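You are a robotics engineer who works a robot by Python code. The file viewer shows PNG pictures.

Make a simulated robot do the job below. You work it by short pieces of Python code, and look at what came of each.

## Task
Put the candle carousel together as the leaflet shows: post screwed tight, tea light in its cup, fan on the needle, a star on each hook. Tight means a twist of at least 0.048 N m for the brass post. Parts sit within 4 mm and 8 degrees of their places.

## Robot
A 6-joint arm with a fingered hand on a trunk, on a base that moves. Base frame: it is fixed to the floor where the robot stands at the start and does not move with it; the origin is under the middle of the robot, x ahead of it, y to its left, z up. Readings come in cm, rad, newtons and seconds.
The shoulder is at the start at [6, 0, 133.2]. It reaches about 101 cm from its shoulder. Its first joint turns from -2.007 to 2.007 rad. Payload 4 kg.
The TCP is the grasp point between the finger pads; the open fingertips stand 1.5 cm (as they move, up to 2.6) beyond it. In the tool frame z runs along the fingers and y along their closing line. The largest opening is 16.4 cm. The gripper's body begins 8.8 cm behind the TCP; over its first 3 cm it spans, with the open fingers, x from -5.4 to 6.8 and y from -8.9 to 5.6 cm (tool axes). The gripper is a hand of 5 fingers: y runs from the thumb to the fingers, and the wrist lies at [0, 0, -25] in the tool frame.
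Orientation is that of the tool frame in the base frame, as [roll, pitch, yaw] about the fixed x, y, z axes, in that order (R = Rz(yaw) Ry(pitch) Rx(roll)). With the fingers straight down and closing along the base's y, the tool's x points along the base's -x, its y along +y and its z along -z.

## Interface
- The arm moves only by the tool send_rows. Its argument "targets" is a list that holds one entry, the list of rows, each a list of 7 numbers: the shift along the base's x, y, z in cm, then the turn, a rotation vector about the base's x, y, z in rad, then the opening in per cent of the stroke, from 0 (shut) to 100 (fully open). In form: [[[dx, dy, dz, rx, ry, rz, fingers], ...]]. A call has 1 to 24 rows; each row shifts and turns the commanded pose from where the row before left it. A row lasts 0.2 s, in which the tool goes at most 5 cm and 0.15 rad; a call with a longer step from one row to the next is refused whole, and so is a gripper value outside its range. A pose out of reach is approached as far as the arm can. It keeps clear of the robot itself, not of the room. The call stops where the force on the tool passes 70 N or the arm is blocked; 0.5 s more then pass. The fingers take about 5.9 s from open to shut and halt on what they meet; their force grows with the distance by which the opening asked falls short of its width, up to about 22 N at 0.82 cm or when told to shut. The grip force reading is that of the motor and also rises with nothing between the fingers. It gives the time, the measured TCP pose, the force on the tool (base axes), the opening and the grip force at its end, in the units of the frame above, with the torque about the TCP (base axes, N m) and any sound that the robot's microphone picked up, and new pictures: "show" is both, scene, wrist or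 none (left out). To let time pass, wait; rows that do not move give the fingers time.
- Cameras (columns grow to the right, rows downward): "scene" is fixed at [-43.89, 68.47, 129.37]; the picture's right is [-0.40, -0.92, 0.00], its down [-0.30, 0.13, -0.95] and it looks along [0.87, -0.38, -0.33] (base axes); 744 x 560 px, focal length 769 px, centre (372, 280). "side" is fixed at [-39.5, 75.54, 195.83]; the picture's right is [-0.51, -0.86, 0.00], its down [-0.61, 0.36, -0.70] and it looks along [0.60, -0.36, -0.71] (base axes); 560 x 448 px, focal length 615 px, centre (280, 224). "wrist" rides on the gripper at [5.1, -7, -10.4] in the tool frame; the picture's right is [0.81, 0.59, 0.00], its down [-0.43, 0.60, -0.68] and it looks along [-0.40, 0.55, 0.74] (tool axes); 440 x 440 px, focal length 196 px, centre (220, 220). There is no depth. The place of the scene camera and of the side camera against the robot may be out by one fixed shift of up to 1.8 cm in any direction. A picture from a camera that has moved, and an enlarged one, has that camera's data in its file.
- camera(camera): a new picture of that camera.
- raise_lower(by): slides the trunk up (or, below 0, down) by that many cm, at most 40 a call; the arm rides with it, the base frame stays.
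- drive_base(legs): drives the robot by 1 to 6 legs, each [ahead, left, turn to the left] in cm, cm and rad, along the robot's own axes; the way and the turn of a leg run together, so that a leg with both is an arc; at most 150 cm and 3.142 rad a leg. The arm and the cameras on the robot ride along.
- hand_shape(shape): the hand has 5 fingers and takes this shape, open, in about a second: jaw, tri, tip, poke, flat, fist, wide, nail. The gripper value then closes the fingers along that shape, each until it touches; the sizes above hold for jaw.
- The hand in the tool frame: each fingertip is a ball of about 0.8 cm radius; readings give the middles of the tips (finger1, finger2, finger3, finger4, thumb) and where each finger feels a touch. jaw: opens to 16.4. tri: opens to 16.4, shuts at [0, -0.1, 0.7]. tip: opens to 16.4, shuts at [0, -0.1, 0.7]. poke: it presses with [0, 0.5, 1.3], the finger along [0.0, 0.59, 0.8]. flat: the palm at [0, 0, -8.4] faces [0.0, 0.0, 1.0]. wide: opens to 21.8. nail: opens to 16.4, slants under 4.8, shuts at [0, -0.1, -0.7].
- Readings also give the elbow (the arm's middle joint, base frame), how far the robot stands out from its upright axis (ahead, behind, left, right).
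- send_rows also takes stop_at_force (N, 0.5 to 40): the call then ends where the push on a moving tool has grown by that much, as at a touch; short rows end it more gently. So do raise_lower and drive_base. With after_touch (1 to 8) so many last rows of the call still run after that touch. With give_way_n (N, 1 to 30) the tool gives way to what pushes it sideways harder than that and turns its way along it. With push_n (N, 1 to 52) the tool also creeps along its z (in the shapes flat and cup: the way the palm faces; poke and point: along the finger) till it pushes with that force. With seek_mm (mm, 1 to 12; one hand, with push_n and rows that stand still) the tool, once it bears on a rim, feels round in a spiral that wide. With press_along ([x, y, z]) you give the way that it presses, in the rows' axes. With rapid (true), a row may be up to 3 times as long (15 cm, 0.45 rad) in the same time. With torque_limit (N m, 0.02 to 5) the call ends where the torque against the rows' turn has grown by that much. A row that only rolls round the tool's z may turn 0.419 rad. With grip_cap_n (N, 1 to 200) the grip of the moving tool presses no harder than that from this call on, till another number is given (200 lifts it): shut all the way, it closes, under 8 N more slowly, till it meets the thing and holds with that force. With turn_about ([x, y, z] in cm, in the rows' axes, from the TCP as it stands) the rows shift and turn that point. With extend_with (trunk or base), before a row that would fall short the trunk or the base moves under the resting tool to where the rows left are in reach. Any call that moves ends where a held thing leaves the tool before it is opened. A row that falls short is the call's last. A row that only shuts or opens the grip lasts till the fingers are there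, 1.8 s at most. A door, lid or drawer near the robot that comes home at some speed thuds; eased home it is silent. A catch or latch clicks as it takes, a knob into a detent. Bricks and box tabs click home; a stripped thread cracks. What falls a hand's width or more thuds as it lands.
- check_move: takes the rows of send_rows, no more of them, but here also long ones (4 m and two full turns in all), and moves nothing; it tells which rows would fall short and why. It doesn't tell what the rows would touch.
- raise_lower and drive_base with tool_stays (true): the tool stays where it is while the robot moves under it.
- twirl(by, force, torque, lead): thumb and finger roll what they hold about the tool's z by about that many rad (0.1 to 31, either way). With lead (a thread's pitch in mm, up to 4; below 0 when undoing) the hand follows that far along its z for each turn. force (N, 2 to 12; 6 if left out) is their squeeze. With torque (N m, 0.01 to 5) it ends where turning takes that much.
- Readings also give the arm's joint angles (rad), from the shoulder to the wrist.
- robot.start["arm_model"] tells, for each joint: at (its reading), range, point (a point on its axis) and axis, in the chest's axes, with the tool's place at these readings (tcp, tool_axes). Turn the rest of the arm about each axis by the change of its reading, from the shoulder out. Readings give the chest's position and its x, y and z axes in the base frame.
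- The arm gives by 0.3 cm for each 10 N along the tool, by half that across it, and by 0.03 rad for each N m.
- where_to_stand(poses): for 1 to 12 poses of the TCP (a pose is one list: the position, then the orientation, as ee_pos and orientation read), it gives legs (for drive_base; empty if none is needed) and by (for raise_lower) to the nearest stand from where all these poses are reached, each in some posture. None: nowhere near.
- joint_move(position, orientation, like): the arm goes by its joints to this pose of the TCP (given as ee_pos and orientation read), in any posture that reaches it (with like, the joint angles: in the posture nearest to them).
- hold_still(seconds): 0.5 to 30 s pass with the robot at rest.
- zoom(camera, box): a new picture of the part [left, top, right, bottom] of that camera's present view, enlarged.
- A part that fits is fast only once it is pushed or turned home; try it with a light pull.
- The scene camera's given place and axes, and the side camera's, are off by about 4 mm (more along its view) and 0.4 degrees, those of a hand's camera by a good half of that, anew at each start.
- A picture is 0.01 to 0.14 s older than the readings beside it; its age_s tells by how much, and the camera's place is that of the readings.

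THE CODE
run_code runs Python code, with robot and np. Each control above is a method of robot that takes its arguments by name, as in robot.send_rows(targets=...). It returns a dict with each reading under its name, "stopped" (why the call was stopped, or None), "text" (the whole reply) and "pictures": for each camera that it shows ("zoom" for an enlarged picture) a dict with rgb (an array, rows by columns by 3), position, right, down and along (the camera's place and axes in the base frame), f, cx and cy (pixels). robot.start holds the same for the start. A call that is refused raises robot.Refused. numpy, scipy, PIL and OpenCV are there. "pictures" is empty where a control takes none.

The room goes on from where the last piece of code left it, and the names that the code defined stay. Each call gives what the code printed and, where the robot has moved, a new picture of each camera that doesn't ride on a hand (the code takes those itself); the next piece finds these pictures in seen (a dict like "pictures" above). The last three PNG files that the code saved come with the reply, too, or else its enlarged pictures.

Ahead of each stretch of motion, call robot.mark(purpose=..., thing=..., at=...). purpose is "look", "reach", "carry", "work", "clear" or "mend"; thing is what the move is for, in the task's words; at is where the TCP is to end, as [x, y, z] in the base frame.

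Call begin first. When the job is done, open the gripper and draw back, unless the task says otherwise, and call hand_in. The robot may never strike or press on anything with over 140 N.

Request:
begin()

```text
The code runs in /workdir/runs/start0.
time_s: 0.0
ee_pos: [40.19, -29.14, 115.03]
orientation: [-3.141, -0.003, 3.141]
contact_force: [0.5, 0.2, -0.1]
wrist_torque: [-0.01, -0.03, 0.03]
opening: 16.39
grip_force: 0.1
shape: jaw
fingertips: [[8.51, -2.78, 0.66], [5.31, 7.33, 0.65], [-5.3, 7.32, 0.72], [-8.42, -2.88, 0.65], [-0.04, -9.01, 0.73]]
joint angles: [0.709, 0.279, 0.0, 2.075, 0.0, 0.787, -2.279]
elbow: [15.98, -8.89, 166.06]
trunk travel left (down, up): [-86.0, 13.0]
robot x, y, heading: [-0.01, -0.13, 0.004]
stands out: [49.8, 30.8, 30.8, 39.1]
chest position: [0.15, -0.11, 133.4]
chest axes: [[1.0, 0.0, -0.0008], [0.0, 1.0, 0.0002], [0.0008, -0.0002, 1.0]]
at 0 s; pictures: scene, side
```

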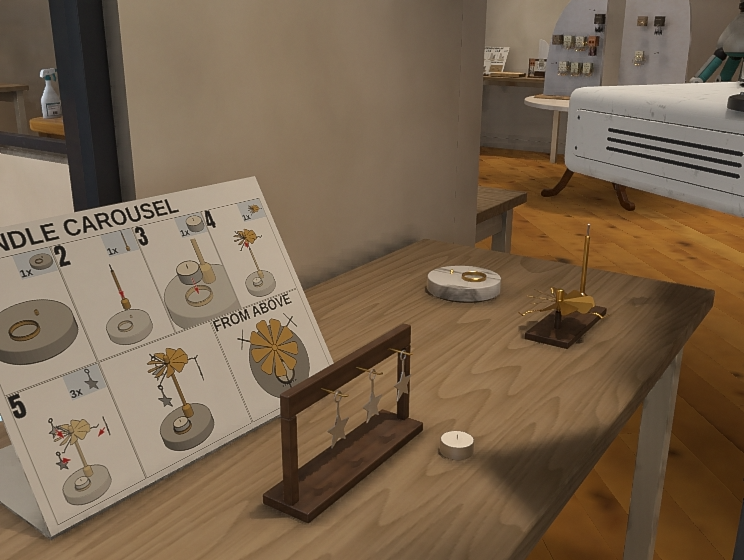

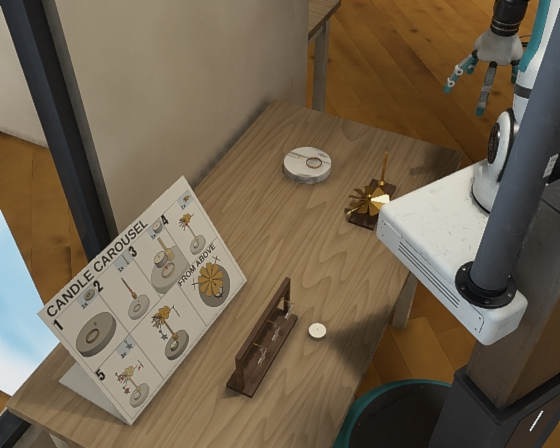

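```python
print(robot.start.keys())
print(robot.start['arm_model'])
for k,v in robot.start['pictures'].items():
    print(k,{a:b for a,b in v.items() if a!='rgb'})
z1=robot.zoom(camera='scene',box=[0,170,340,425])
z2=robot.zoom(camera='scene',box=[0,300,340,555])
z3=robot.zoom(camera='side',box=[30,170,270,430])
```

```text
dict_keys(['stopped', 'text', 'time_s', 'ee_pos', 'orientation', 'contact_force', 'wrist_torque', 'opening', 'grip_force', 'shape', 'fingertips', 'joint angles', 'elbow', 'trunk travel left (down, up)', 'robot x, y, heading', 'stands out', 'chest position', 'chest axes', 'pictures', 'arm_model'])
{'at': [0.7086, 0.27925, 0.0, 2.07572, -0.00035, 0.78645, -2.27905], 'range': [[-1.95477, 1.95477], [-0.31416, 2.70526], [0.0, 0.0], [0.03491, 2.56563], [-2.86234, 2.86234], [-1.41372, 1.41372], [-3.00197, 3.00197]], 'point': [[5.9, 0.02, -9.96], [5.89, 0.02, 0.04], [8.1, -1.88, 10.21], [16.09, -8.74, 32.88], [25.14, -16.49, 26.51], [39.93, -29.16, 7.11], [39.93, -29.16, 0.11]], 'axis': [[0.0008, -0.0002, -1.0], [0.6507, 0.7593, 0.0004], [0.0, 0.0, 0.0], [0.6507, 0.7593, 0.0004], [0.5381, -0.4608, -0.7058], [0.6506, 0.7595, 0.0002], [0.0007, -0.0004, -1.0]], 'slides': [False, False, False, False, False, False, False], 'tcp': [39.95, -29.17, -17.89], 'tool_axes': [[-1.0, 0.0, -0.0007], [0.0, 1.0, -0.0004], [0.0007, -0.0004, -1.0]]}
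scene {'position': array([-43.89,  68.47, 129.37]), 'right': array([-0.4001, -0.9165,  0.    ]), 'down': array([-0.2988,  0.1304, -0.9454]), 'along': array([ 0.8664, -0.3782, -0.326 ]), 'f': 769.3, 'cx': 372.0, 'cy': 280.0, 'age_s': 0.044}
wrist {'position': array([ 35.06, -36.07, 125.69]), 'right': array([-8.084e-01,  5.887e-01,  7.000e-04]), 'down': array([0.434 , 0.595 , 0.6765]), 'along': array([ 0.3977,  0.5472, -0.7365]), 'f': 196.2, 'cx': 220.0, 'cy': 220.0, 'age_s': 0.038}
side {'position': array([-39.5 ,  75.54, 195.83]), 'right': array([-0.5109, -0.8596,  0.    ]), 'down': array([-0.6138,  0.3649, -0.7001]), 'along': array([ 0.6018, -0.3577, -0.7141]), 'f': 615.4, 'cx': 280.0, 'cy': 224.0, 'age_s': 0.04}
at 0 s; pictures: 002_zoom.png, 003_zoom.png, 004_zoom.png
```

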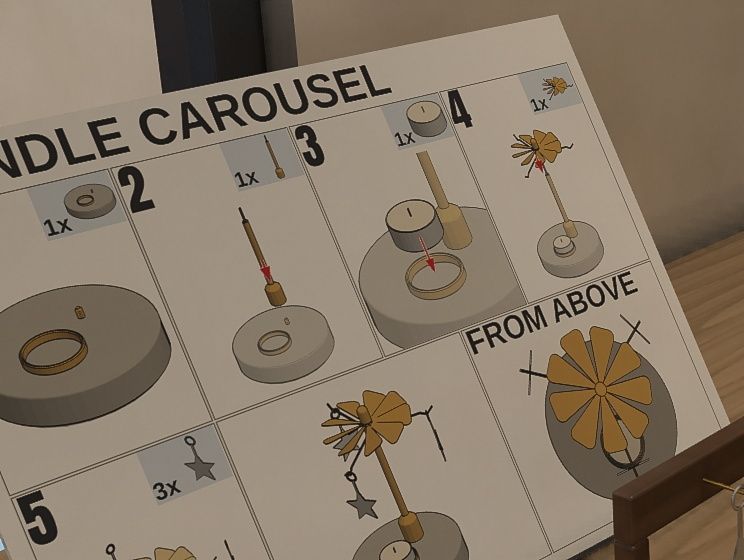

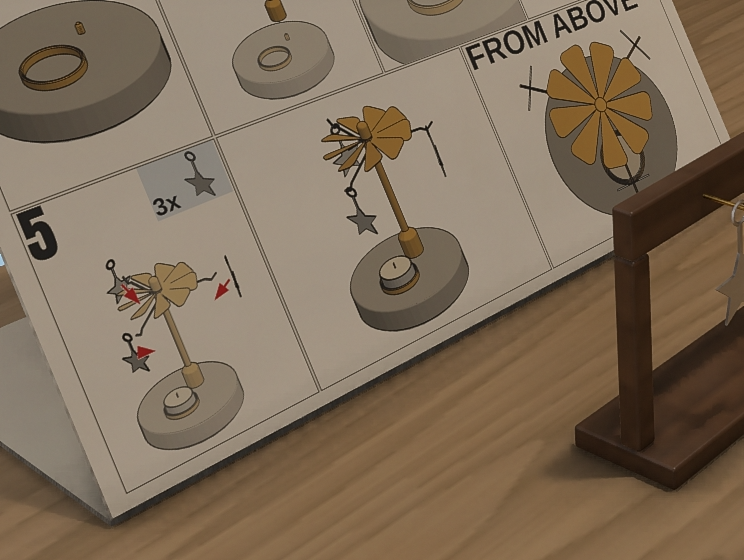

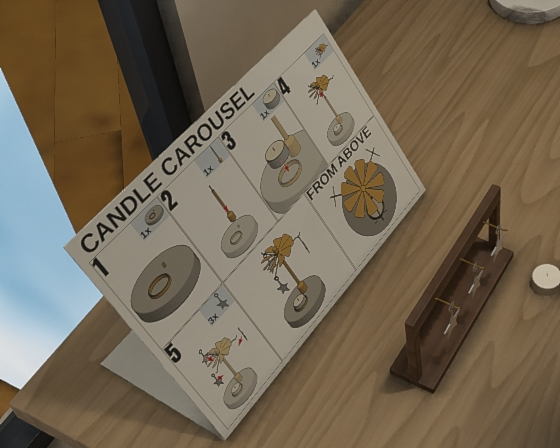

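```python
Z={}
Z['base']=robot.zoom(camera='scene',box=[405,235,529,328])['pictures']['zoom']
Z['fan']=robot.zoom(camera='scene',box=[470,215,656,355])['pictures']['zoom']
Z['stars']=robot.zoom(camera='scene',box=[300,335,486,475])['pictures']['zoom']
for k,v in Z.items(): print(k,{a:b for a,b in v.items() if a!='rgb'}, v['rgb'].shape)
```

```text
base {'position': array([-43.89,  68.47, 129.37]), 'right': array([-0.4001, -0.9165,  0.    ]), 'down': array([-0.2988,  0.1304, -0.9454]), 'along': array([ 0.8664, -0.3782, -0.326 ]), 'f': 4615.8, 'cx': -198.0, 'cy': 271.0, 'age_s': 0.044} (560, 744, 3)
fan {'position': array([-43.89,  68.47, 129.37]), 'right': array([-0.4001, -0.9165,  0.    ]), 'down': array([-0.2988,  0.1304, -0.9454]), 'along': array([ 0.8664, -0.3782, -0.326 ]), 'f': 3077.2, 'cx': -392.0, 'cy': 260.0, 'age_s': 0.044} (560, 744, 3)
stars {'position': array([-43.89,  68.47, 129.37]), 'right': array([-0.4001, -0.9165,  0.    ]), 'down': array([-0.2988,  0.1304, -0.9454]), 'along': array([ 0.8664, -0.3782, -0.326 ]), 'f': 3077.2, 'cx': 288.0, 'cy': -220.0, 'age_s': 0.044} (560, 744, 3)
at 0 s; pictures: 005_zoom.png, 006_zoom.png, 007_zoom.png
```

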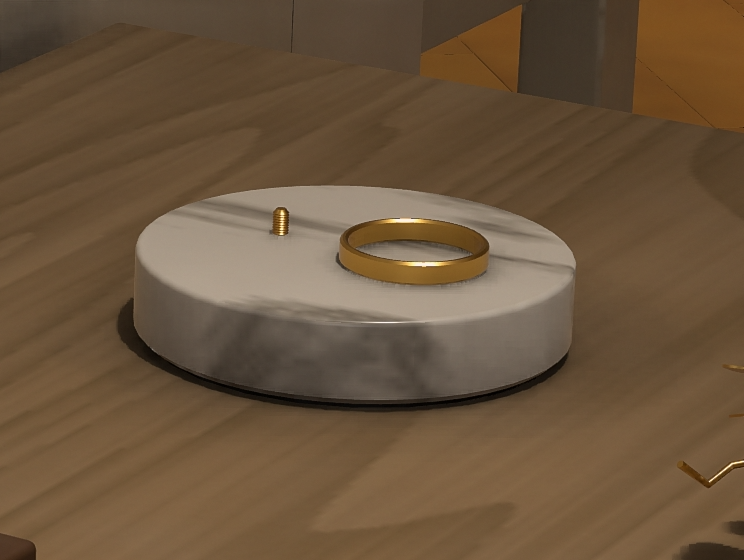

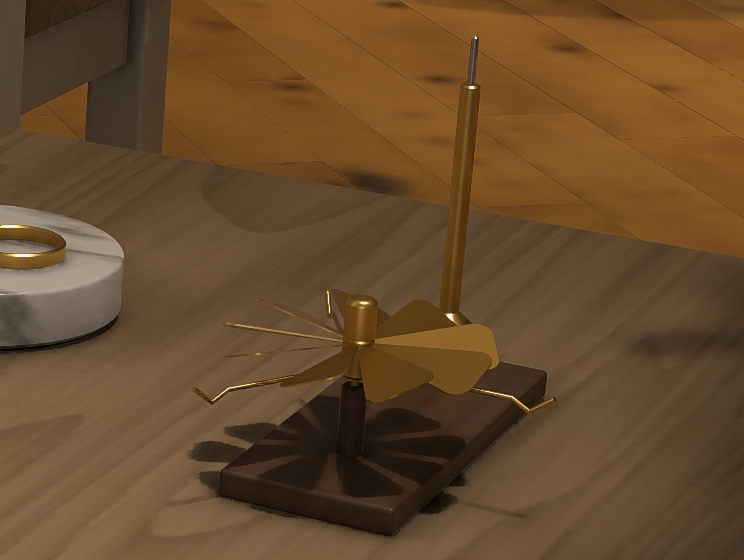

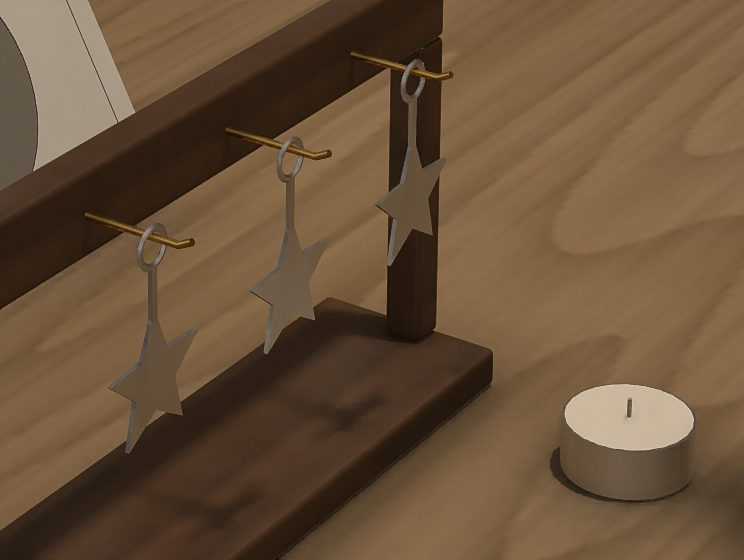

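```python
Z['sbase']=robot.zoom(camera='side',box=[262,128,355,203])['pictures']['zoom']
Z['sfan']=robot.zoom(camera='side',box=[320,143,430,231])['pictures']['zoom']
Z['sstars']=robot.zoom(camera='side',box=[205,272,365,400])['pictures']['zoom']
for k,v in Z.items(): print(k,{a:b for a,b in v.items() if a!='rgb'}, v['rgb'].shape)
```

```text
base {'position': array([-43.89,  68.47, 129.37]), 'right': array([-0.4001, -0.9165,  0.    ]), 'down': array([-0.2988,  0.1304, -0.9454]), 'along': array([ 0.8664, -0.3782, -0.326 ]), 'f': 4615.8, 'cx': -198.0, 'cy': 271.0, 'age_s': 0.044} (560, 744, 3)
fan {'position': array([-43.89,  68.47, 129.37]), 'right': array([-0.4001, -0.9165,  0.    ]), 'down': array([-0.2988,  0.1304, -0.9454]), 'along': array([ 0.8664, -0.3782, -0.326 ]), 'f': 3077.2, 'cx': -392.0, 'cy': 260.0, 'age_s': 0.044} (560, 744, 3)
stars {'position': array([-43.89,  68.47, 129.37]), 'right': array([-0.4001, -0.9165,  0.    ]), 'down': array([-0.2988,  0.1304, -0.9454]), 'along': array([ 0.8664, -0.3782, -0.326 ]), 'f': 3077.2, 'cx': 288.0, 'cy': -220.0, 'age_s': 0.044} (560, 744, 3)
sbase {'position': array([-39.5 ,  75.54, 195.83]), 'right': array([-0.5109, -0.8596,  0.    ]), 'down': array([-0.6138,  0.3649, -0.7001]), 'along': array([ 0.6018, -0.3577, -0.7141]), 'f': 3676.2, 'cx': 109.8, 'cy': 573.4, 'age_s': 0.04} (448, 560, 3)
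sfan {'position': array([-39.5 ,  75.54, 195.83]), 'right': array([-0.5109, -0.8596,  0.    ]), 'down': array([-0.6138,  0.3649, -0.7001]), 'along': array([ 0.6018, -0.3577, -0.7141]), 'f': 3133.1, 'cx': -203.6, 'cy': 412.4, 'age_s': 0.04} (448, 560, 3)
sstars {'position': array([-39.5 ,  75.54, 195.83]), 'right': array([-0.5109, -0.8596,  0.    ]), 'down': array([-0.6138,  0.3649, -0.7001]), 'along': array([ 0.6018, -0.3577, -0.7141]), 'f': 2154.0, 'cx': 262.5, 'cy': -168.0, 'age_s': 0.04} (448, 560, 3)
at 0 s; pictures: 008_zoom.png, 009_zoom.png, 010_zoom.png
```

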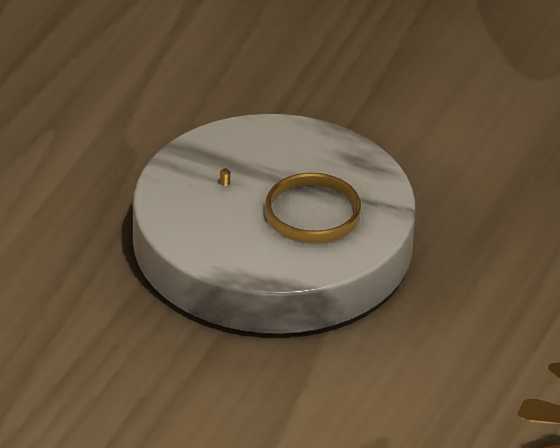

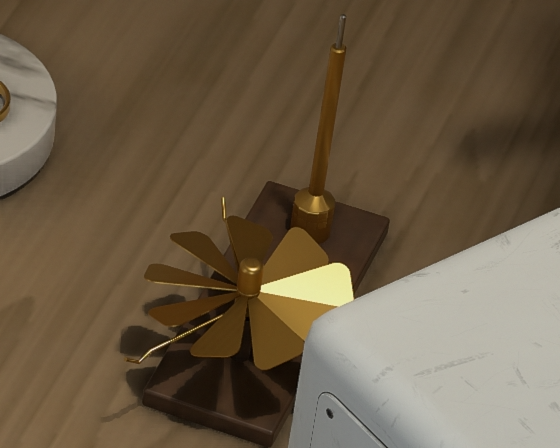

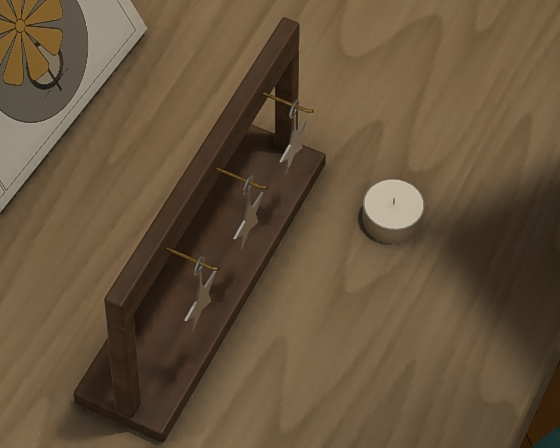

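```python
from PIL import Image
w0=robot.camera(camera='wrist')['pictures']['wrist']
Image.fromarray(w0['rgb']).resize((880,880),Image.LANCZOS).save('w0.png')
```

```text
at 0 s; pictures: w0.png
```

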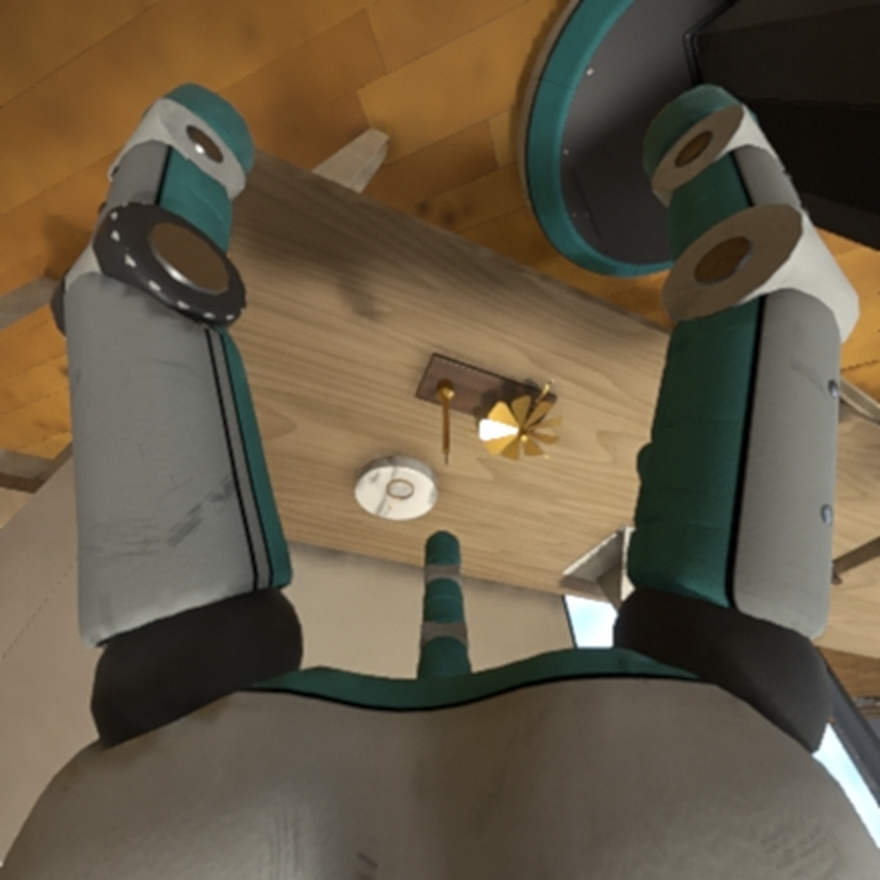

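```python
import numpy as np
from scipy.spatial.transform import Rotation as Rot
np.set_printoptions(precision=3,suppress=True)
def ray(p,u,v):
    d=np.array(p['along'])+np.array(p['right'])*(u-p['cx'])/p['f']+np.array(p['down'])*(v-p['cy'])/p['f']
    return np.array(p['position'],float),d/np.linalg.norm(d)
def tri(*obs):
    A=np.zeros((3,3));b=np.zeros(3);rs=[]
    for p,u,v in obs:
        o,d=ray(p,u,v);M=np.eye(3)-np.outer(d,d);A+=M;b+=M@o;rs.append((o,M))
    x=np.linalg.solve(A,b)
    return x,[round(float(np.linalg.norm(M@(x-o))),2) for o,M in rs]
def proj(p,x):
    d=np.array(x,float)-np.array(p['position']);z=d@np.array(p['along'])
    return np.array([p['cx']+p['f']*(d@np.array(p['right']))/z,p['cy']+p['f']*(d@np.array(p['down']))/z])
def onz(p,u,v,z):
    o,d=ray(p,u,v);return o+d*(z-o[2])/d[2]
print('stud top',tri((Z['base'],281,208),(Z['sbase'],225,170)))
print('stud bot',tri((Z['base'],280,234),(Z['sbase'],225,185)))
print('cup top',tri((Z['base'],414.5,241),(Z['sbase'],313.5,202)))
print('base top c',tri((Z['base'],356,252),(Z['sbase'],274.5,202)))
print('needle tip',tri((Z['fan'],475.5,37),(Z['sfan'],343.5,15)))
print('post top',tri((Z['fan'],470,87),(Z['sfan'],338.5,48)))
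print('post cone top',tri((Z['fan'],449,313),(Z['sfan'],316,193)))
print('fan top',tri((Z['fan'],361.5,297),(Z['sfan'],251,260)))
print('hook1 tip',tri((Z['fan'],194,389),(Z['sfan'],128,359)))
print('hook1 valley',tri((Z['fan'],212,402),(Z['sfan'],139,361)))
print('hook2 tip',tri((Z['fan'],328,292),(Z['sfan'],223,198)))
print('wick top',tri((Z['stars'],630,398),(Z['sstars'],394,198)))
print('tea top',tri((Z['stars'],629.5,417),(Z['sstars'],393.5,204)))
for a,b in [((192,242),(217,268)),((329,153),(266,186)),((451,74),(313,111))]:
    print('pin tip',tri((Z['stars'],*a),(Z['sstars'],*b)))
for a,b in [((86,215),(167,249)),((227,131),(217,169)),((351,55),(264,94))]:
    print('pin root',tri((Z['stars'],*a),(Z['sstars'],*b)))
for a,b in [((152,246),(199.5,266)),((290,158),(248.5,185)),((413,80),(295,109))]:
    print('ring',tri((Z['stars'],*a),(Z['sstars'],*b)))
```

```text
stud top (array([74.173,  1.211, 84.799]), [0.35, 0.35])
stud bot (array([74.041,  1.281, 84.005]), [0.35, 0.35])
cup top (array([70.215, -1.21 , 84.628]), [0.34, 0.34])
base top c (array([71.872, -0.144, 83.902]), [0.36, 0.36])
needle tip (array([ 53.629, -12.335,  97.013]), [0.35, 0.35])
post top (array([ 53.62 , -12.314,  94.902]), [0.33, 0.33])
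post cone top (array([ 53.637, -12.353,  85.028]), [0.33, 0.33])
fan top (array([48.055, -3.407, 88.856]), [0.3, 0.3])
hook1 tip (array([47.307,  4.539, 86.52 ]), [0.2, 0.2])
hook1 valley (array([47.472,  3.621, 85.78 ]), [0.26, 0.26])
hook2 tip (array([54.656, -6.826, 86.416]), [0.33, 0.33])
wick top (array([23.003, 28.743, 84.098]), [0.11, 0.11])
tea top (array([22.974, 28.76 , 83.5  ]), [0.11, 0.11])
pin tip (array([18.308, 43.971, 94.479]), [0.11, 0.11])
pin tip (array([21.667, 38.823, 94.361]), [0.11, 0.11])
pin tip (array([24.807, 33.748, 94.359]), [0.11, 0.11])
pin root (array([20.861, 45.738, 94.375]), [0.08, 0.08])
pin root (array([24.206, 40.599, 94.215]), [0.1, 0.1])
pin root (array([27.498, 35.5  , 94.135]), [0.1, 0.1])
ring (array([19.122, 44.663, 94.13 ]), [0.07, 0.07])
ring (array([22.457, 39.545, 94.009]), [0.09, 0.09])
ring (array([25.772, 34.408, 93.896]), [0.1, 0.1])
at 0 s; pictures: none, as the robot has not moved
```

```python
def zoomat(cam,u,v,half):
    W,H={'wrist':(440,440),'scene':(744,560),'side':(560,448)}[cam]
    hw=half;hh=half*H/W
    l=int(round(min(max(u-hw,0),W-2*hw)));t=int(round(min(max(v-hh,0),H-2*hh)))
    return robot.zoom(camera=cam,box=[l,t,int(round(l+2*hw)),int(round(t+2*hh))])['pictures']['zoom']
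from PIL import ImageDraw
def up(p,s=2):
    q=dict(p);im=Image.fromarray(p['rgb']);im=im.resize((im.width*s,im.height*s),Image.BICUBIC)
    q['rgb']=np.array(im);q['f']=p['f']*s;q['cx']=p['cx']*s;q['cy']=p['cy']*s;return q
def save(p,name,pts=()):
    im=Image.fromarray(p['rgb']).copy();d=ImageDraw.Draw(im)
    for x in pts:
        u,v=proj(p,x) if len(x)==3 else x
        d.line([u-8,v,u-3,v],fill=(255,0,0));d.line([u+3,v,u+8,v],fill=(255,0,0));d.line([u,v-8,u,v-3],fill=(255,0,0));d.line([u,v+3,u,v+8],fill=(255,0,0))
    im.save(name)
Z['w0base']=up(zoomat('wrist',200,236,37));save(Z['w0base'],'a.png')
Z['w0post']=up(zoomat('wrist',225,205,37));save(Z['w0post'],'b.png')
Z['w0fan']=up(zoomat('wrist',260,212,37));save(Z['w0fan'],'c.png')
print({a:b for a,b in Z['w0fan'].items() if a!='rgb'})
```

```text
{'position': array([ 35.06, -36.07, 125.69]), 'right': array([-0.808,  0.589,  0.001]), 'down': array([0.434, 0.595, 0.676]), 'along': array([ 0.398,  0.547, -0.737]), 'f': 2332.6, 'cx': -35.6, 'cy': 535.2, 'age_s': 0.038}
at 0 s; pictures: a.png, b.png, c.png
```

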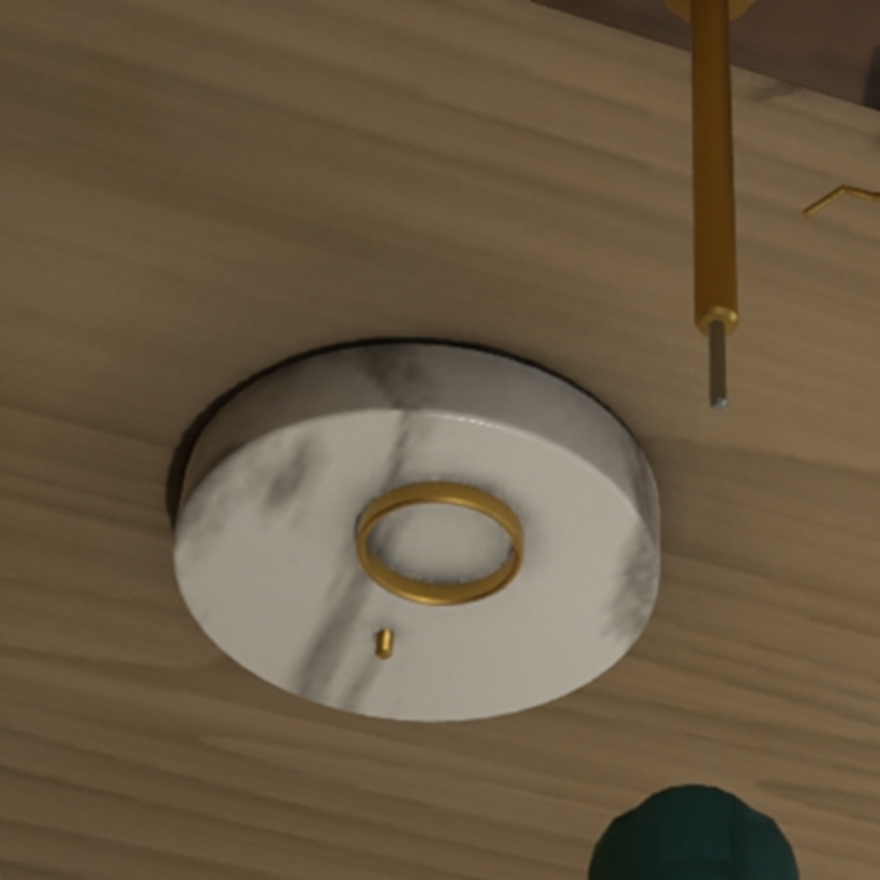

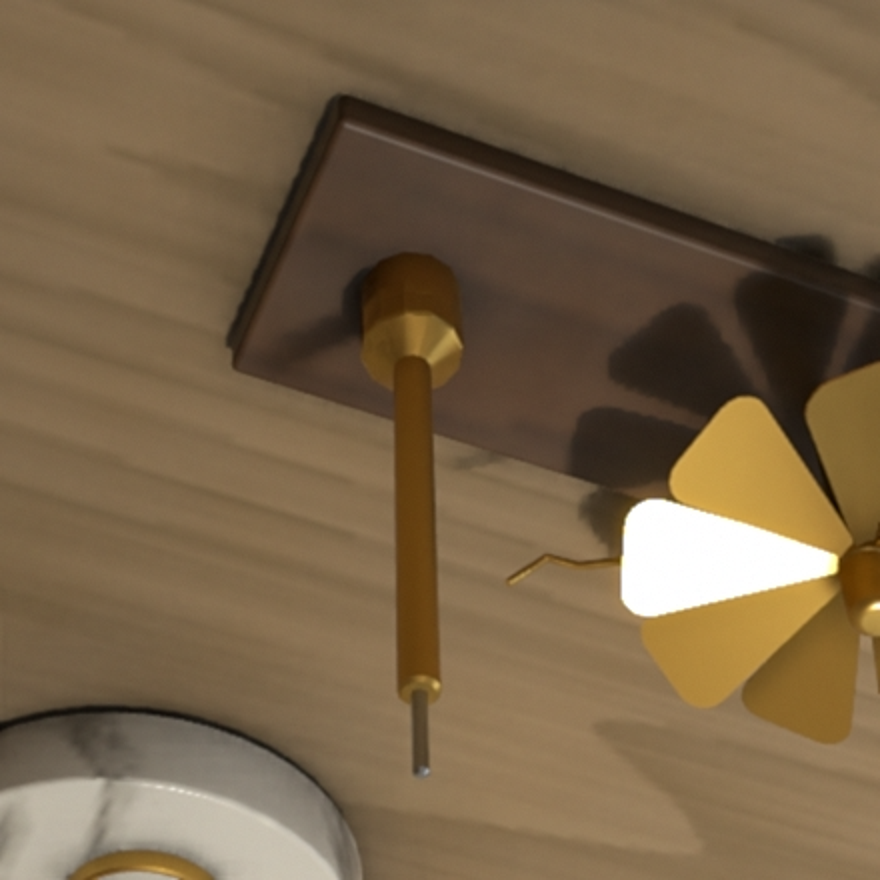

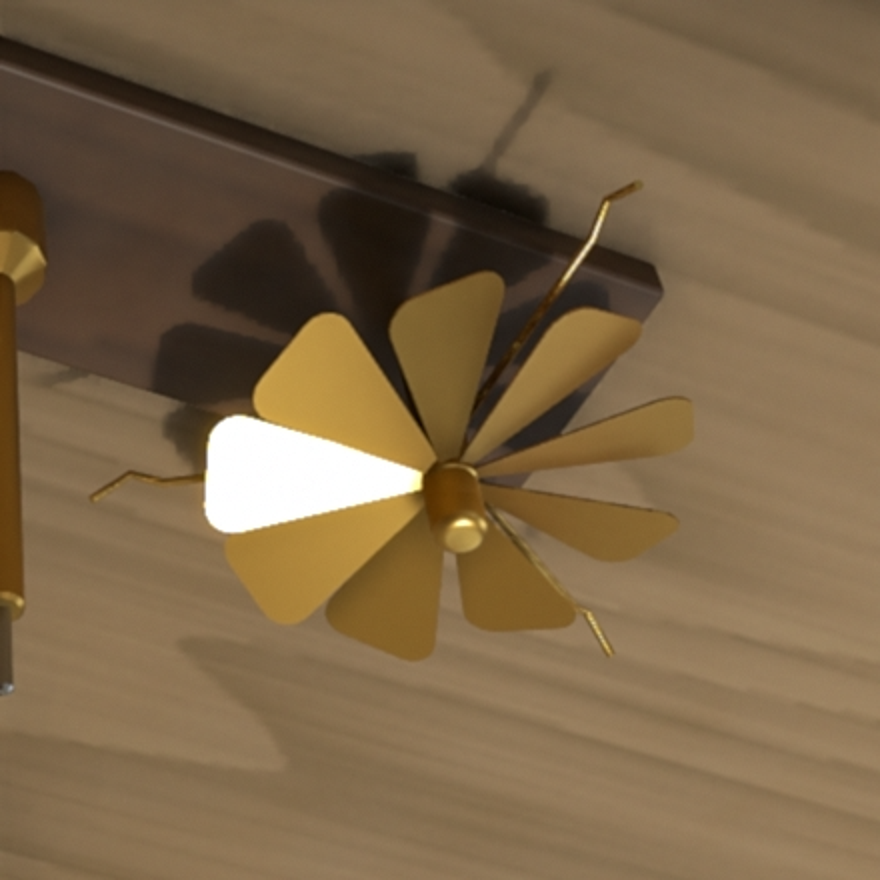

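```python
S=robot.start
def Rof(s): return Rot.from_euler('xyz',s['orientation']).as_matrix()
def tips(s): return np.array(s['ee_pos'])+np.array(s['fingertips'])@Rof(s).T
T0=tips(S);print(T0)
Z['shand']=up(robot.zoom(camera='side',box=[420,10,560,122])['pictures']['zoom']);save(Z['shand'],'a.png',T0)
save(up(w0),'b.png',T0)
```

```text
[[ 31.676 -31.915 114.397]
 [ 34.882 -21.807 114.392]
 [ 45.492 -21.824 114.29 ]
 [ 48.606 -32.025 114.356]
 [ 40.222 -38.15  114.305]]
at 0 s; pictures: a.png, b.png
```

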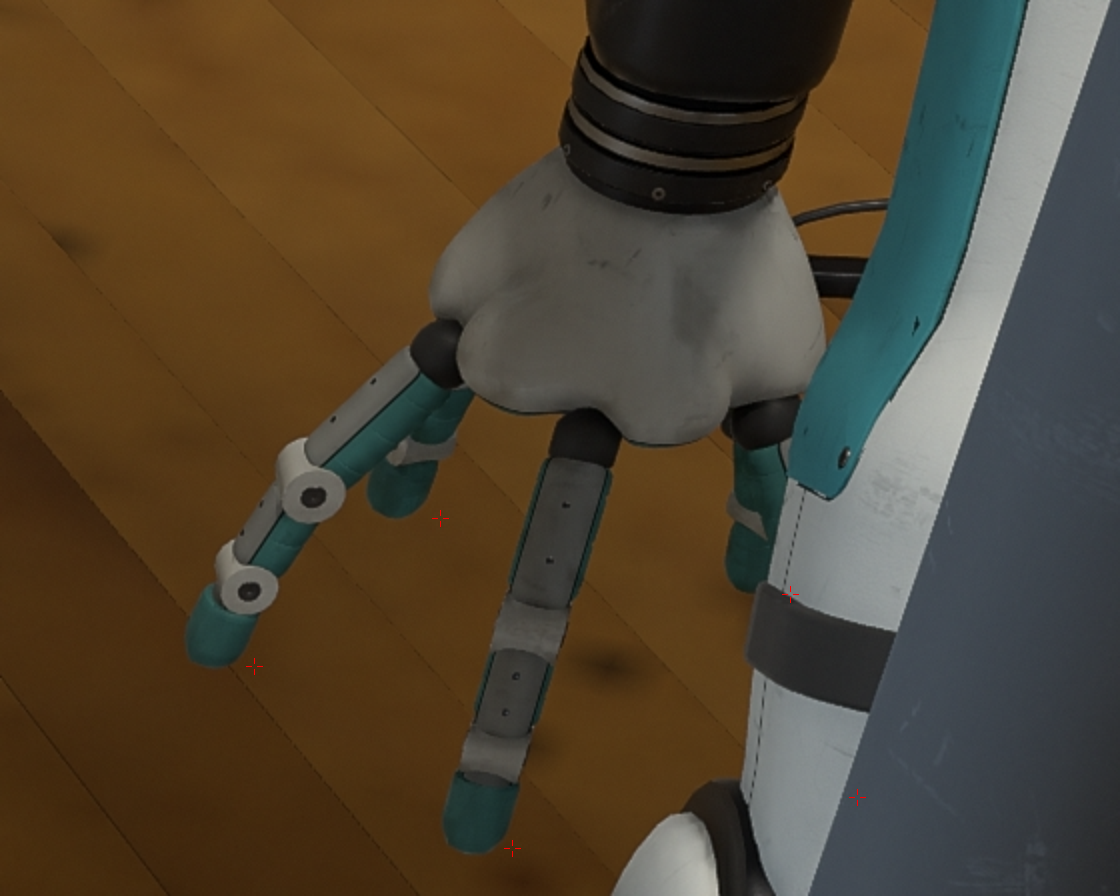

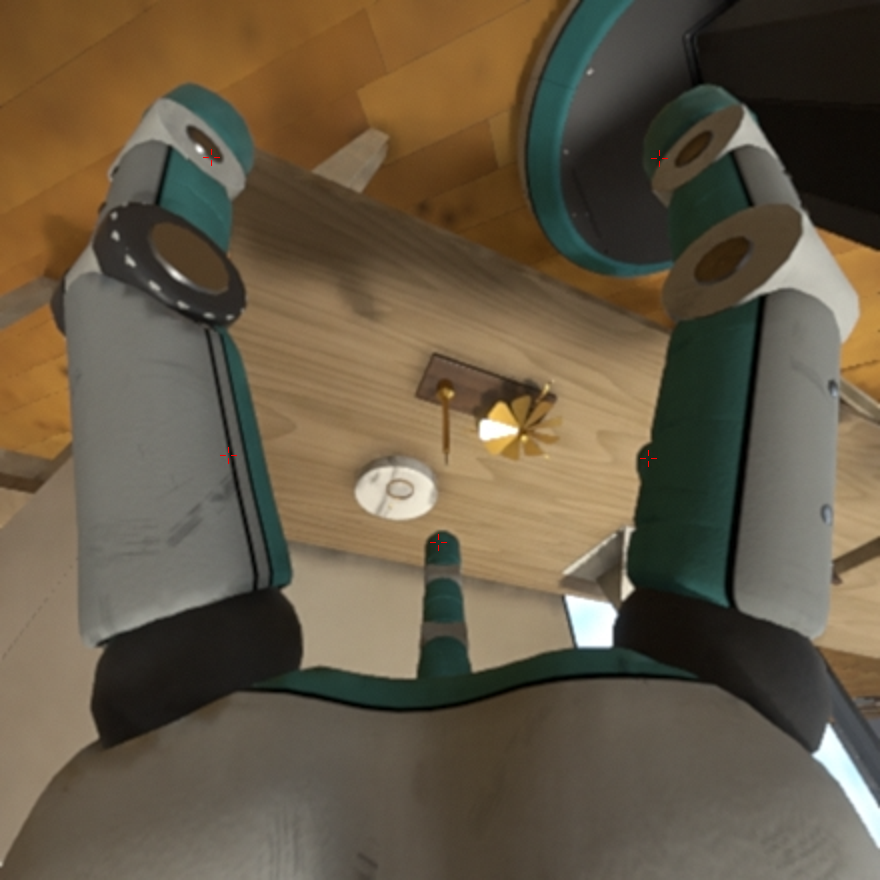

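```python
from scipy.optimize import least_squares
OBS=[] # cam, pic, u, v, name or xyz, sigma(cm at target)
def ob(cam,p,u,v,name,sig=0.04): OBS.append((cam,{k:p[k] for k in p if k!='rgb'},u,v,name,sig))
CAL={'scene':np.zeros(6),'side':np.zeros(6),'wrist':np.zeros(6),'shift':np.zeros(3)}
def cor(cam,p,C=None):
    C=C or CAL;c=C[cam];q=dict(p)
    A=np.array([p['right'],p['down'],p['along']]).T
    U,_,Vt=np.linalg.svd(A);A=U@Vt
    q['position']=np.array(p['position'])+A@c[:3]+(C['shift'] if cam!='wrist' else 0)
    B=A@Rot.from_rotvec(c[3:]).as_matrix()
    q['right'],q['down'],q['along']=B.T
    return q
P={}
EXTRA=[]
def bundle(verbose=True):
    names=sorted({o[4] for o in OBS if isinstance(o[4],str)})
    x0=[CAL['scene'],CAL['side'],CAL['wrist'],CAL['shift']]
    for n in names:
        x0.append(P[n] if n in P else tri(*[(o[1],o[2],o[3]) for o in OBS if isinstance(o[4],str) and o[4]==n])[0])
    x0=np.concatenate(x0)
    def unpack(x): return {'scene':x[:6],'side':x[6:12],'wrist':x[12:18],'shift':x[18:21]},{n:x[21+3*i:24+3*i] for i,n in enumerate(names)}
    def res(x):
        C,Q=unpack(x);r=[]
        for cam,p,u,v,n,sig in OBS:
            q=cor(cam,p,C);X=Q[n] if isinstance(n,str) else n
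            z=(X-q['position'])@q['along']
            r+=list((proj(q,X)-[u,v])*z/q['f']/sig)
        for cam in('scene','side'): r+=list(C[cam]/[.3,.3,.5,.005,.005,.005])
        r+=list(C['wrist']/[.15,.15,.25,.003,.003,.003]);r+=list(C['shift']/0.9)
        for e in EXTRA: r+=list(np.atleast_1d(e(Q)))
        return np.array(r)
    s=least_squares(res,x0,loss='soft_l1',f_scale=2)
    C,Q=unpack(s.x);CAL.update(C);P.update(Q)
    sd=np.sqrt(np.diag(np.linalg.inv(s.jac.T@s.jac)));_,SQ=unpack(sd)
    if verbose:
        for k in CAL: print(k,np.round(CAL[k],4).tolist())
        for n in names: print(n,Q[n],'+-',SQ[n])
        r=res(s.x)[:2*len(OBS)].reshape(-1,2)
        print('rms',np.sqrt((r**2).mean()))
        for o,e in zip(OBS,r):
            if np.abs(e).max()>2: print('big',o[0],o[4],e)
for n,a,b,c in [('stud_top',(281,208),(225,170),(383.5,654)),('stud_bot',(280,234),(225,184),(385.5,632)),('cup',(414.5,241),(313.5,202),(439,551))]:
    ob('scene',Z['base'],*a,n);ob('side',Z['sbase'],*b,n);ob('wrist',Z['w0base'],*c,n)
for n,a,b,c in [('needle',(475.5,37),(343.5,15),(422,773)),('ptop',(470,86),(338.5,47),(419.5,692)),('pcone',(449,313),(316,192),(412,370))]:
    ob('scene',Z['fan'],*a,n);ob('side',Z['sfan'],*b,n);ob('wrist',Z['w0post'],*c,n)
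for n,a,b,c in [('fantop',(361.5,297),(251,261),(464,537)),('h1t',(194,389),(128,359),(611,654)),('h2t',(328,292),(223,198),(93,498)),('h3t',(554,400),None,(639,185)),('h3v',(529,411),None,(608,198)),('h1v',(212,402),(139,361),(590,614))]:
    ob('scene',Z['fan'],*a,n);ob('wrist',Z['w0fan'],*c,n)
    if b: ob('side',Z['sfan'],*b,n)
for n,a,b in [('wick',(630,398),(394,198)),('teatop',(629.5,417),(393.5,204)),('pt1',(192,242),(217,268)),('pt2',(329,153),(266,186)),('pt3',(451,74),(313,111)),('pr1',(86,215),(167,249)),('pr2',(227,131),(217,169)),('pr3',(351,55),(264,94)),('r1',(152,246),(199.5,266)),('r2',(290,158),(248.5,185)),('r3',(413,80),(295,109))]:
    ob('scene',Z['stars'],*a,n);ob('side',Z['sstars'],*b,n)
for i,uv in [(2,(214,639)),(1,(474,824)),(3,(396,490)),(0,(753,565))]: ob('side',Z['shand'],*uv,T0[i],0.12)
EXTRA.append(lambda Q:(Q['needle'][:2]-Q['pcone'][:2])/0.05)
EXTRA.append(lambda Q:np.array([Q['pr1'][2]-Q['pr3'][2],Q['pt1'][2]-Q['pt3'][2],Q['r1'][2]-Q['r3'][2]])/0.03)
bundle()
```

```text
scene [0.0337, 0.0641, -0.0499, 0.004, -0.0006, -0.0036]
side [0.008, 0.0211, -0.1094, 0.0012, 0.003, 0.0076]
wrist [0.04, -0.0351, 0.1044, 0.0006, 0.0013, 0.0014]
shift [-0.8903, -0.0083, -0.3795]
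cup [68.351 -0.93  85.191] +- [0.24  0.194 0.244]
fantop [46.093 -2.858 89.461] +- [0.157 0.176 0.204]
h1t [45.736  4.788 86.941] +- [0.17  0.204 0.221]
h1v [45.762  3.958 86.295] +- [0.169 0.201 0.223]
h2t [52.904 -6.469 86.919] +- [0.172 0.168 0.218]
h3t [39.542 -7.    86.932] +- [0.15  0.167 0.21 ]
h3v [40.283 -6.553 86.268] +- [0.152 0.169 0.214]
needle [ 51.714 -11.794  97.536] +- [0.154 0.148 0.169]
pcone [ 51.728 -11.789  85.724] +- [0.162 0.154 0.221]
pr1 [19.927 45.627 94.227] +- [0.302 0.396 0.24 ]
pr2 [23.151 40.531 94.186] +- [0.292 0.376 0.244]
pr3 [26.319 35.487 94.219] +- [0.276 0.355 0.238]
pt1 [17.297 43.902 94.407] +- [0.302 0.391 0.237]
pt2 [20.586 38.779 94.351] +- [0.292 0.37  0.242]
pt3 [23.655 33.736 94.407] +- [0.275 0.349 0.235]
ptop [ 51.728 -11.783  95.49 ] +- [0.154 0.148 0.177]
r1 [18.168 44.565 93.998] +- [0.302 0.393 0.239]
r2 [21.386 39.492 93.992] +- [0.292 0.373 0.243]
r3 [24.583 34.411 93.991] +- [0.276 0.352 0.238]
stud_bot [72.337  1.431 84.512] +- [0.263 0.205 0.254]
stud_top [72.335  1.429 85.332] +- [0.261 0.204 0.25 ]
teatop [21.734 28.828 83.705] +- [0.262 0.327 0.26 ]
wick [21.764 28.811 84.298] +- [0.262 0.327 0.258]
rms 4.5045288787211115
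big side [ 31.676 -31.915 114.397] [13.793 47.072]
at 0 s; pictures: none, as the robot has not moved
```

```python
OBS[-1]=OBS[-1][:4]+(T0[4],0.15)
bundle()
robot.mark(purpose='reach',thing='brass post',at=[51.7,-11.8,94.0])
st=robot.hand_shape(shape='tip');print(st['text'])
save(up(robot.camera(camera='wrist')['pictures']['wrist']),'b.png',tips(st))
save(cor('side',up(robot.zoom(camera='side',box=[420,10,560,122])['pictures']['zoom'])),'a.png',tips(st))
```

```text
scene [0.0527, -0.0125, -0.027, 0.0038, -0.001, -0.0042]
side [0.0127, 0.0598, 0.1027, 0.0004, 0.0031, 0.0068]
wrist [-0.0125, 0.0435, 0.2351, 0.0005, 0.0014, 0.0012]
shift [-0.4308, -0.4489, -0.4937]
cup [68.309 -1.013 85.349] +- [0.238 0.19  0.238]
fantop [46.163 -2.944 89.609] +- [0.154 0.172 0.197]
h1t [45.806  4.662 87.098] +- [0.167 0.199 0.213]
h1v [45.832  3.836 86.456] +- [0.166 0.195 0.215]
h2t [52.939 -6.533 87.078] +- [0.169 0.165 0.211]
h3t [39.645 -7.068 87.095] +- [0.146 0.164 0.202]
h3v [40.382 -6.623 86.433] +- [0.148 0.166 0.206]
needle [ 51.76  -11.829  97.644] +- [0.152 0.145 0.164]
pcone [ 51.771 -11.826  85.891] +- [0.159 0.151 0.213]
pr1 [20.142 45.273 94.319] +- [0.287 0.378 0.236]
pr2 [23.353 40.202 94.279] +- [0.278 0.359 0.24 ]
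pr3 [26.508 35.182 94.312] +- [0.264 0.339 0.235]
pt1 [17.526 43.554 94.499] +- [0.286 0.372 0.234]
pt2 [20.801 38.456 94.444] +- [0.277 0.353 0.238]
pt3 [23.858 33.438 94.5  ] +- [0.262 0.334 0.232]
ptop [ 51.774 -11.818  95.608] +- [0.152 0.146 0.172]
r1 [18.391 44.215 94.092] +- [0.287 0.374 0.236]
r2 [21.597 39.166 94.087] +- [0.278 0.355 0.24 ]
r3 [24.781 34.11  94.085] +- [0.263 0.336 0.234]
stud_bot [72.274  1.337 84.671] +- [0.259 0.2   0.247]
stud_top [72.273  1.336 85.487] +- [0.258 0.199 0.244]
teatop [21.932 28.554 83.858] +- [0.249 0.314 0.254]
wick [21.962 28.537 84.447] +- [0.249 0.313 0.252]
rms 0.4600747457122056
time_s: 0.9
ee_pos: [40.2, -29.12, 115.07]
orientation: [-3.141, -0.003, 3.141]
contact_force: [0.1, -0.5, -0.1]
wrist_torque: [0.04, 0.0, 0.02]
opening: 16.39
grip_force: 0.1
shape: tip
fingertips: [[11.33, -3.78, -1.1], [5.31, 7.33, 0.65], [-5.3, 7.32, 0.72], [-11.26, -3.69, -1.11], [-0.04, -9.01, 0.73]]
joint angles: [0.709, 0.279, 0.0, 2.075, -0.002, 0.787, -2.278]
elbow: [16.02, -8.81, 166.03]
trunk travel left (down, up): [-86.0, 13.0]
robot x, y, heading: [-0.01, -0.13, 0.004]
stands out: [52.7, 30.8, 30.8, 39.1]
chest position: [0.15, -0.11, 133.4]
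chest axes: [[1.0, 0.0, -0.0008], [0.0, 1.0, 0.0002], [0.0008, -0.0002, 1.0]]
at 1 s; pictures: scene, side, b.png, a.png
```

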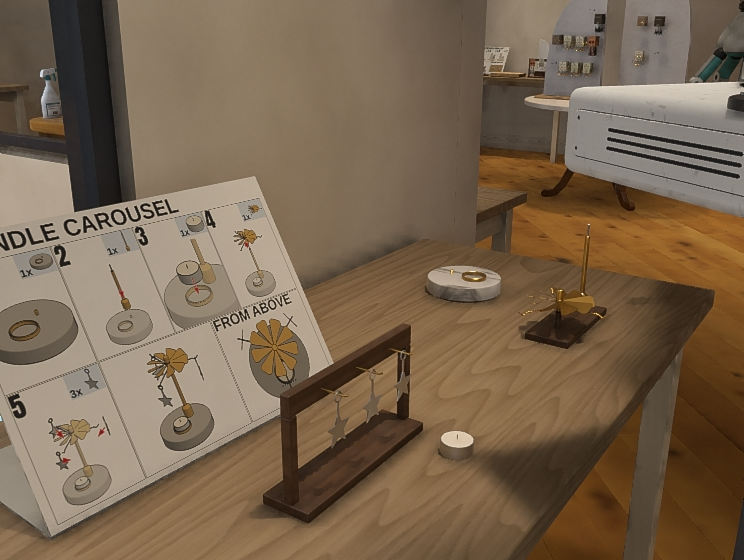

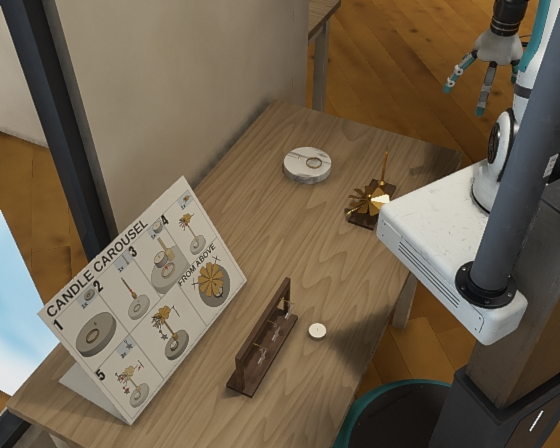

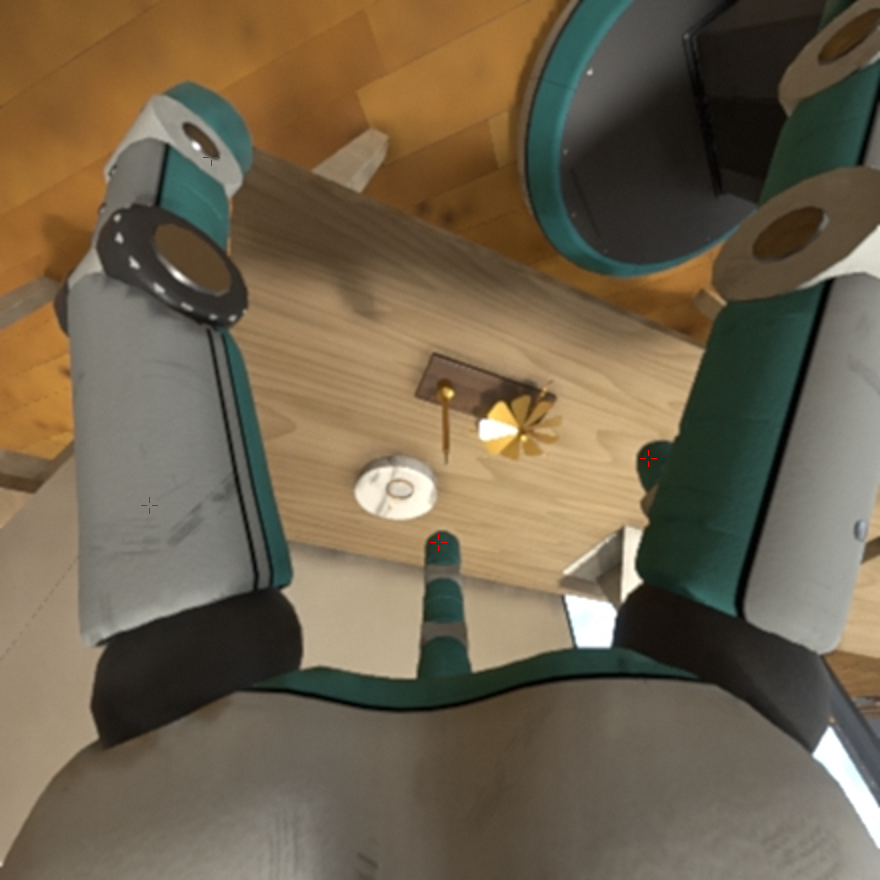

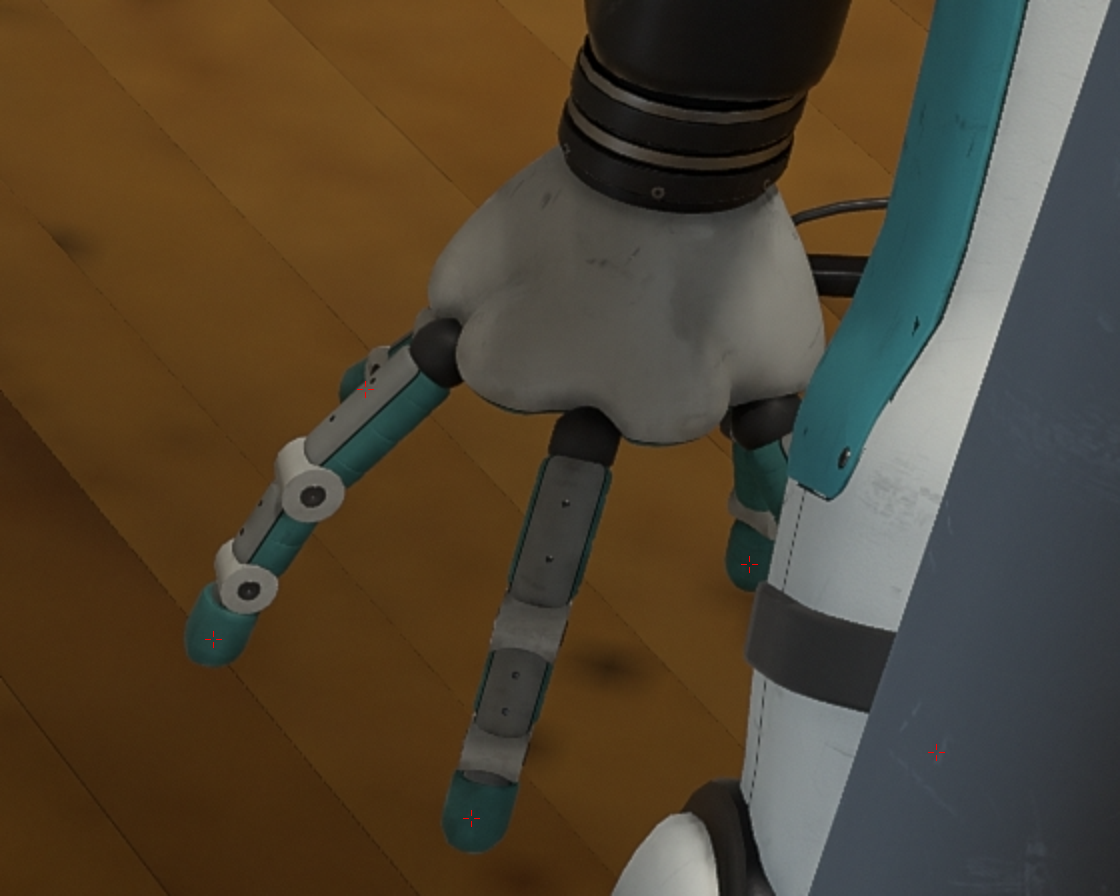

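```python
from scipy.spatial.transform import Slerp
def Rdown(yaw): return Rot.from_euler('xyz',[np.pi,0,yaw]).as_matrix()
G=[100.0]
def bez(pts,t):
    pts=[np.array(p,float) for p in pts]
    while len(pts)>1: pts=[(1-t)*a+t*b for a,b in zip(pts[:-1],pts[1:])]
    return pts[0]
def mkrows(p,R=None,g=None,via=(),step=2.5,rstep=0.11,n=None,frm=None,ease=True):
    p0,R0=frm if frm else (np.array(st['ee_pos']),Rof(st))
    R=R0 if R is None else R;g=G[0] if g is None else g
    pts=[p0]+list(via)+[p]
    ts=np.linspace(0,1,201);C=np.array([bez(pts,t) for t in ts]);L=np.r_[0,np.cumsum(np.linalg.norm(np.diff(C,axis=0),axis=1))]
    rv=Rot.from_matrix(R@R0.T).as_rotvec()
    if n is None: n=int(max(1,np.ceil(L[-1]/step),np.ceil(np.linalg.norm(rv)/rstep)))
    w=np.ones(n)
    if ease and n>=6: w[[0,-1]]=0.4;w[[1,-2]]=0.8
    s=np.r_[0,np.cumsum(w)]/w.sum()
    X=np.array([np.interp(s*L[-1],L,C[:,k]) for k in range(3)]).T if L[-1]>1e-6 else np.tile(p0,(n+1,1))
    return [[*map(float,X[i+1]-X[i]),*map(float,rv*(s[i+1]-s[i])),float(g)] for i in range(n)]
def brief(s):
    print({k:s[k] for k in s if k not in('text','pictures','chest axes','stands out','elbow','shape','robot x, y, heading')})
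def send(rows,quiet=False,**kw):
    global st
    for i in range(0,len(rows),24):
        st=robot.send_rows(targets=[rows[i:i+24]],**kw);G[0]=rows[i:i+24][-1][6]
        if st['stopped']: break
    if not quiet: print(st['text'])
    return st
def move(p,R=None,g=None,via=(),step=2.5,rstep=0.11,n=None,**kw): return send(mkrows(p,R,g,via,step,rstep,n),**kw)
def look(cam,X,half,s=None):
    base=robot.camera(camera=cam)['pictures'][cam]
    u,v=proj(cor(cam,base),X);z=zoomat(cam,u,v,half)
    s=s or (1 if cam=='scene' else 2)
    return up(z,s) if s>1 else z
rows=mkrows([51.77,-11.82,100.5],Rdown(np.pi),24,via=[[51.7,-11.9,112]],n=20)
print(robot.check_move(targets=[rows])['text'])
send(rows)
Z['w1']=up(robot.camera(camera='wrist')['pictures']['wrist']);save(cor('wrist',Z['w1']),'a.png',list(tips(st))+[P['needle'],P['ptop'],P['stud_top'],P['fantop']])
Z['s1']=look('scene',[51.8,-11.8,99],62);save(cor('scene',Z['s1']),'b.png',tips(st))
Z['d1']=look('side',[51.8,-11.8,99],47);save(cor('side',Z['d1']),'c.png',tips(st))
```

```text
every row is in reach
fingertips at the last pose, as now bent (base frame): [[40.4, -15.6, 101.6], [46.3, -4.6, 100.0], [56.9, -4.6, 100.0], [62.8, -15.6, 101.7], [51.6, -20.9, 100.0]]
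time_s: 5.8
ee_pos: [51.67, -11.83, 100.69]
orientation: [-3.141, -0.003, 3.141]
contact_force: [-0.3, 0.2, -0.3]
wrist_torque: [-0.01, -0.03, 0.02]
opening: 4.01
grip_force: 0.1
shape: tip
fingertips: [[11.33, -3.78, -1.1], [1.63, 2.21, 0.64], [-1.6, 2.13, 0.62], [-11.13, -3.58, -0.89], [0.05, -2.81, 0.64]]
joint angles: [0.255, 0.637, 0.0, 2.002, 0.0, 0.503, -1.826]
elbow: [29.19, -6.36, 159.59]
joints allow a turn about the tool's z of: [4.712, -1.047]
trunk travel left (down, up): [-86.0, 13.0]
robot x, y, heading: [-0.01, -0.13, 0.004]
stands out: [64.1, 30.8, 30.8, 30.8]
chest position: [0.17, 0.01, 133.19]
chest axes: [[1.0, 0.0, -0.0016], [0.0, 1.0, -0.0004], [0.0016, 0.0004, 1.0]]
at 6 s; pictures: scene, side, a.png, b.png, c.png
```

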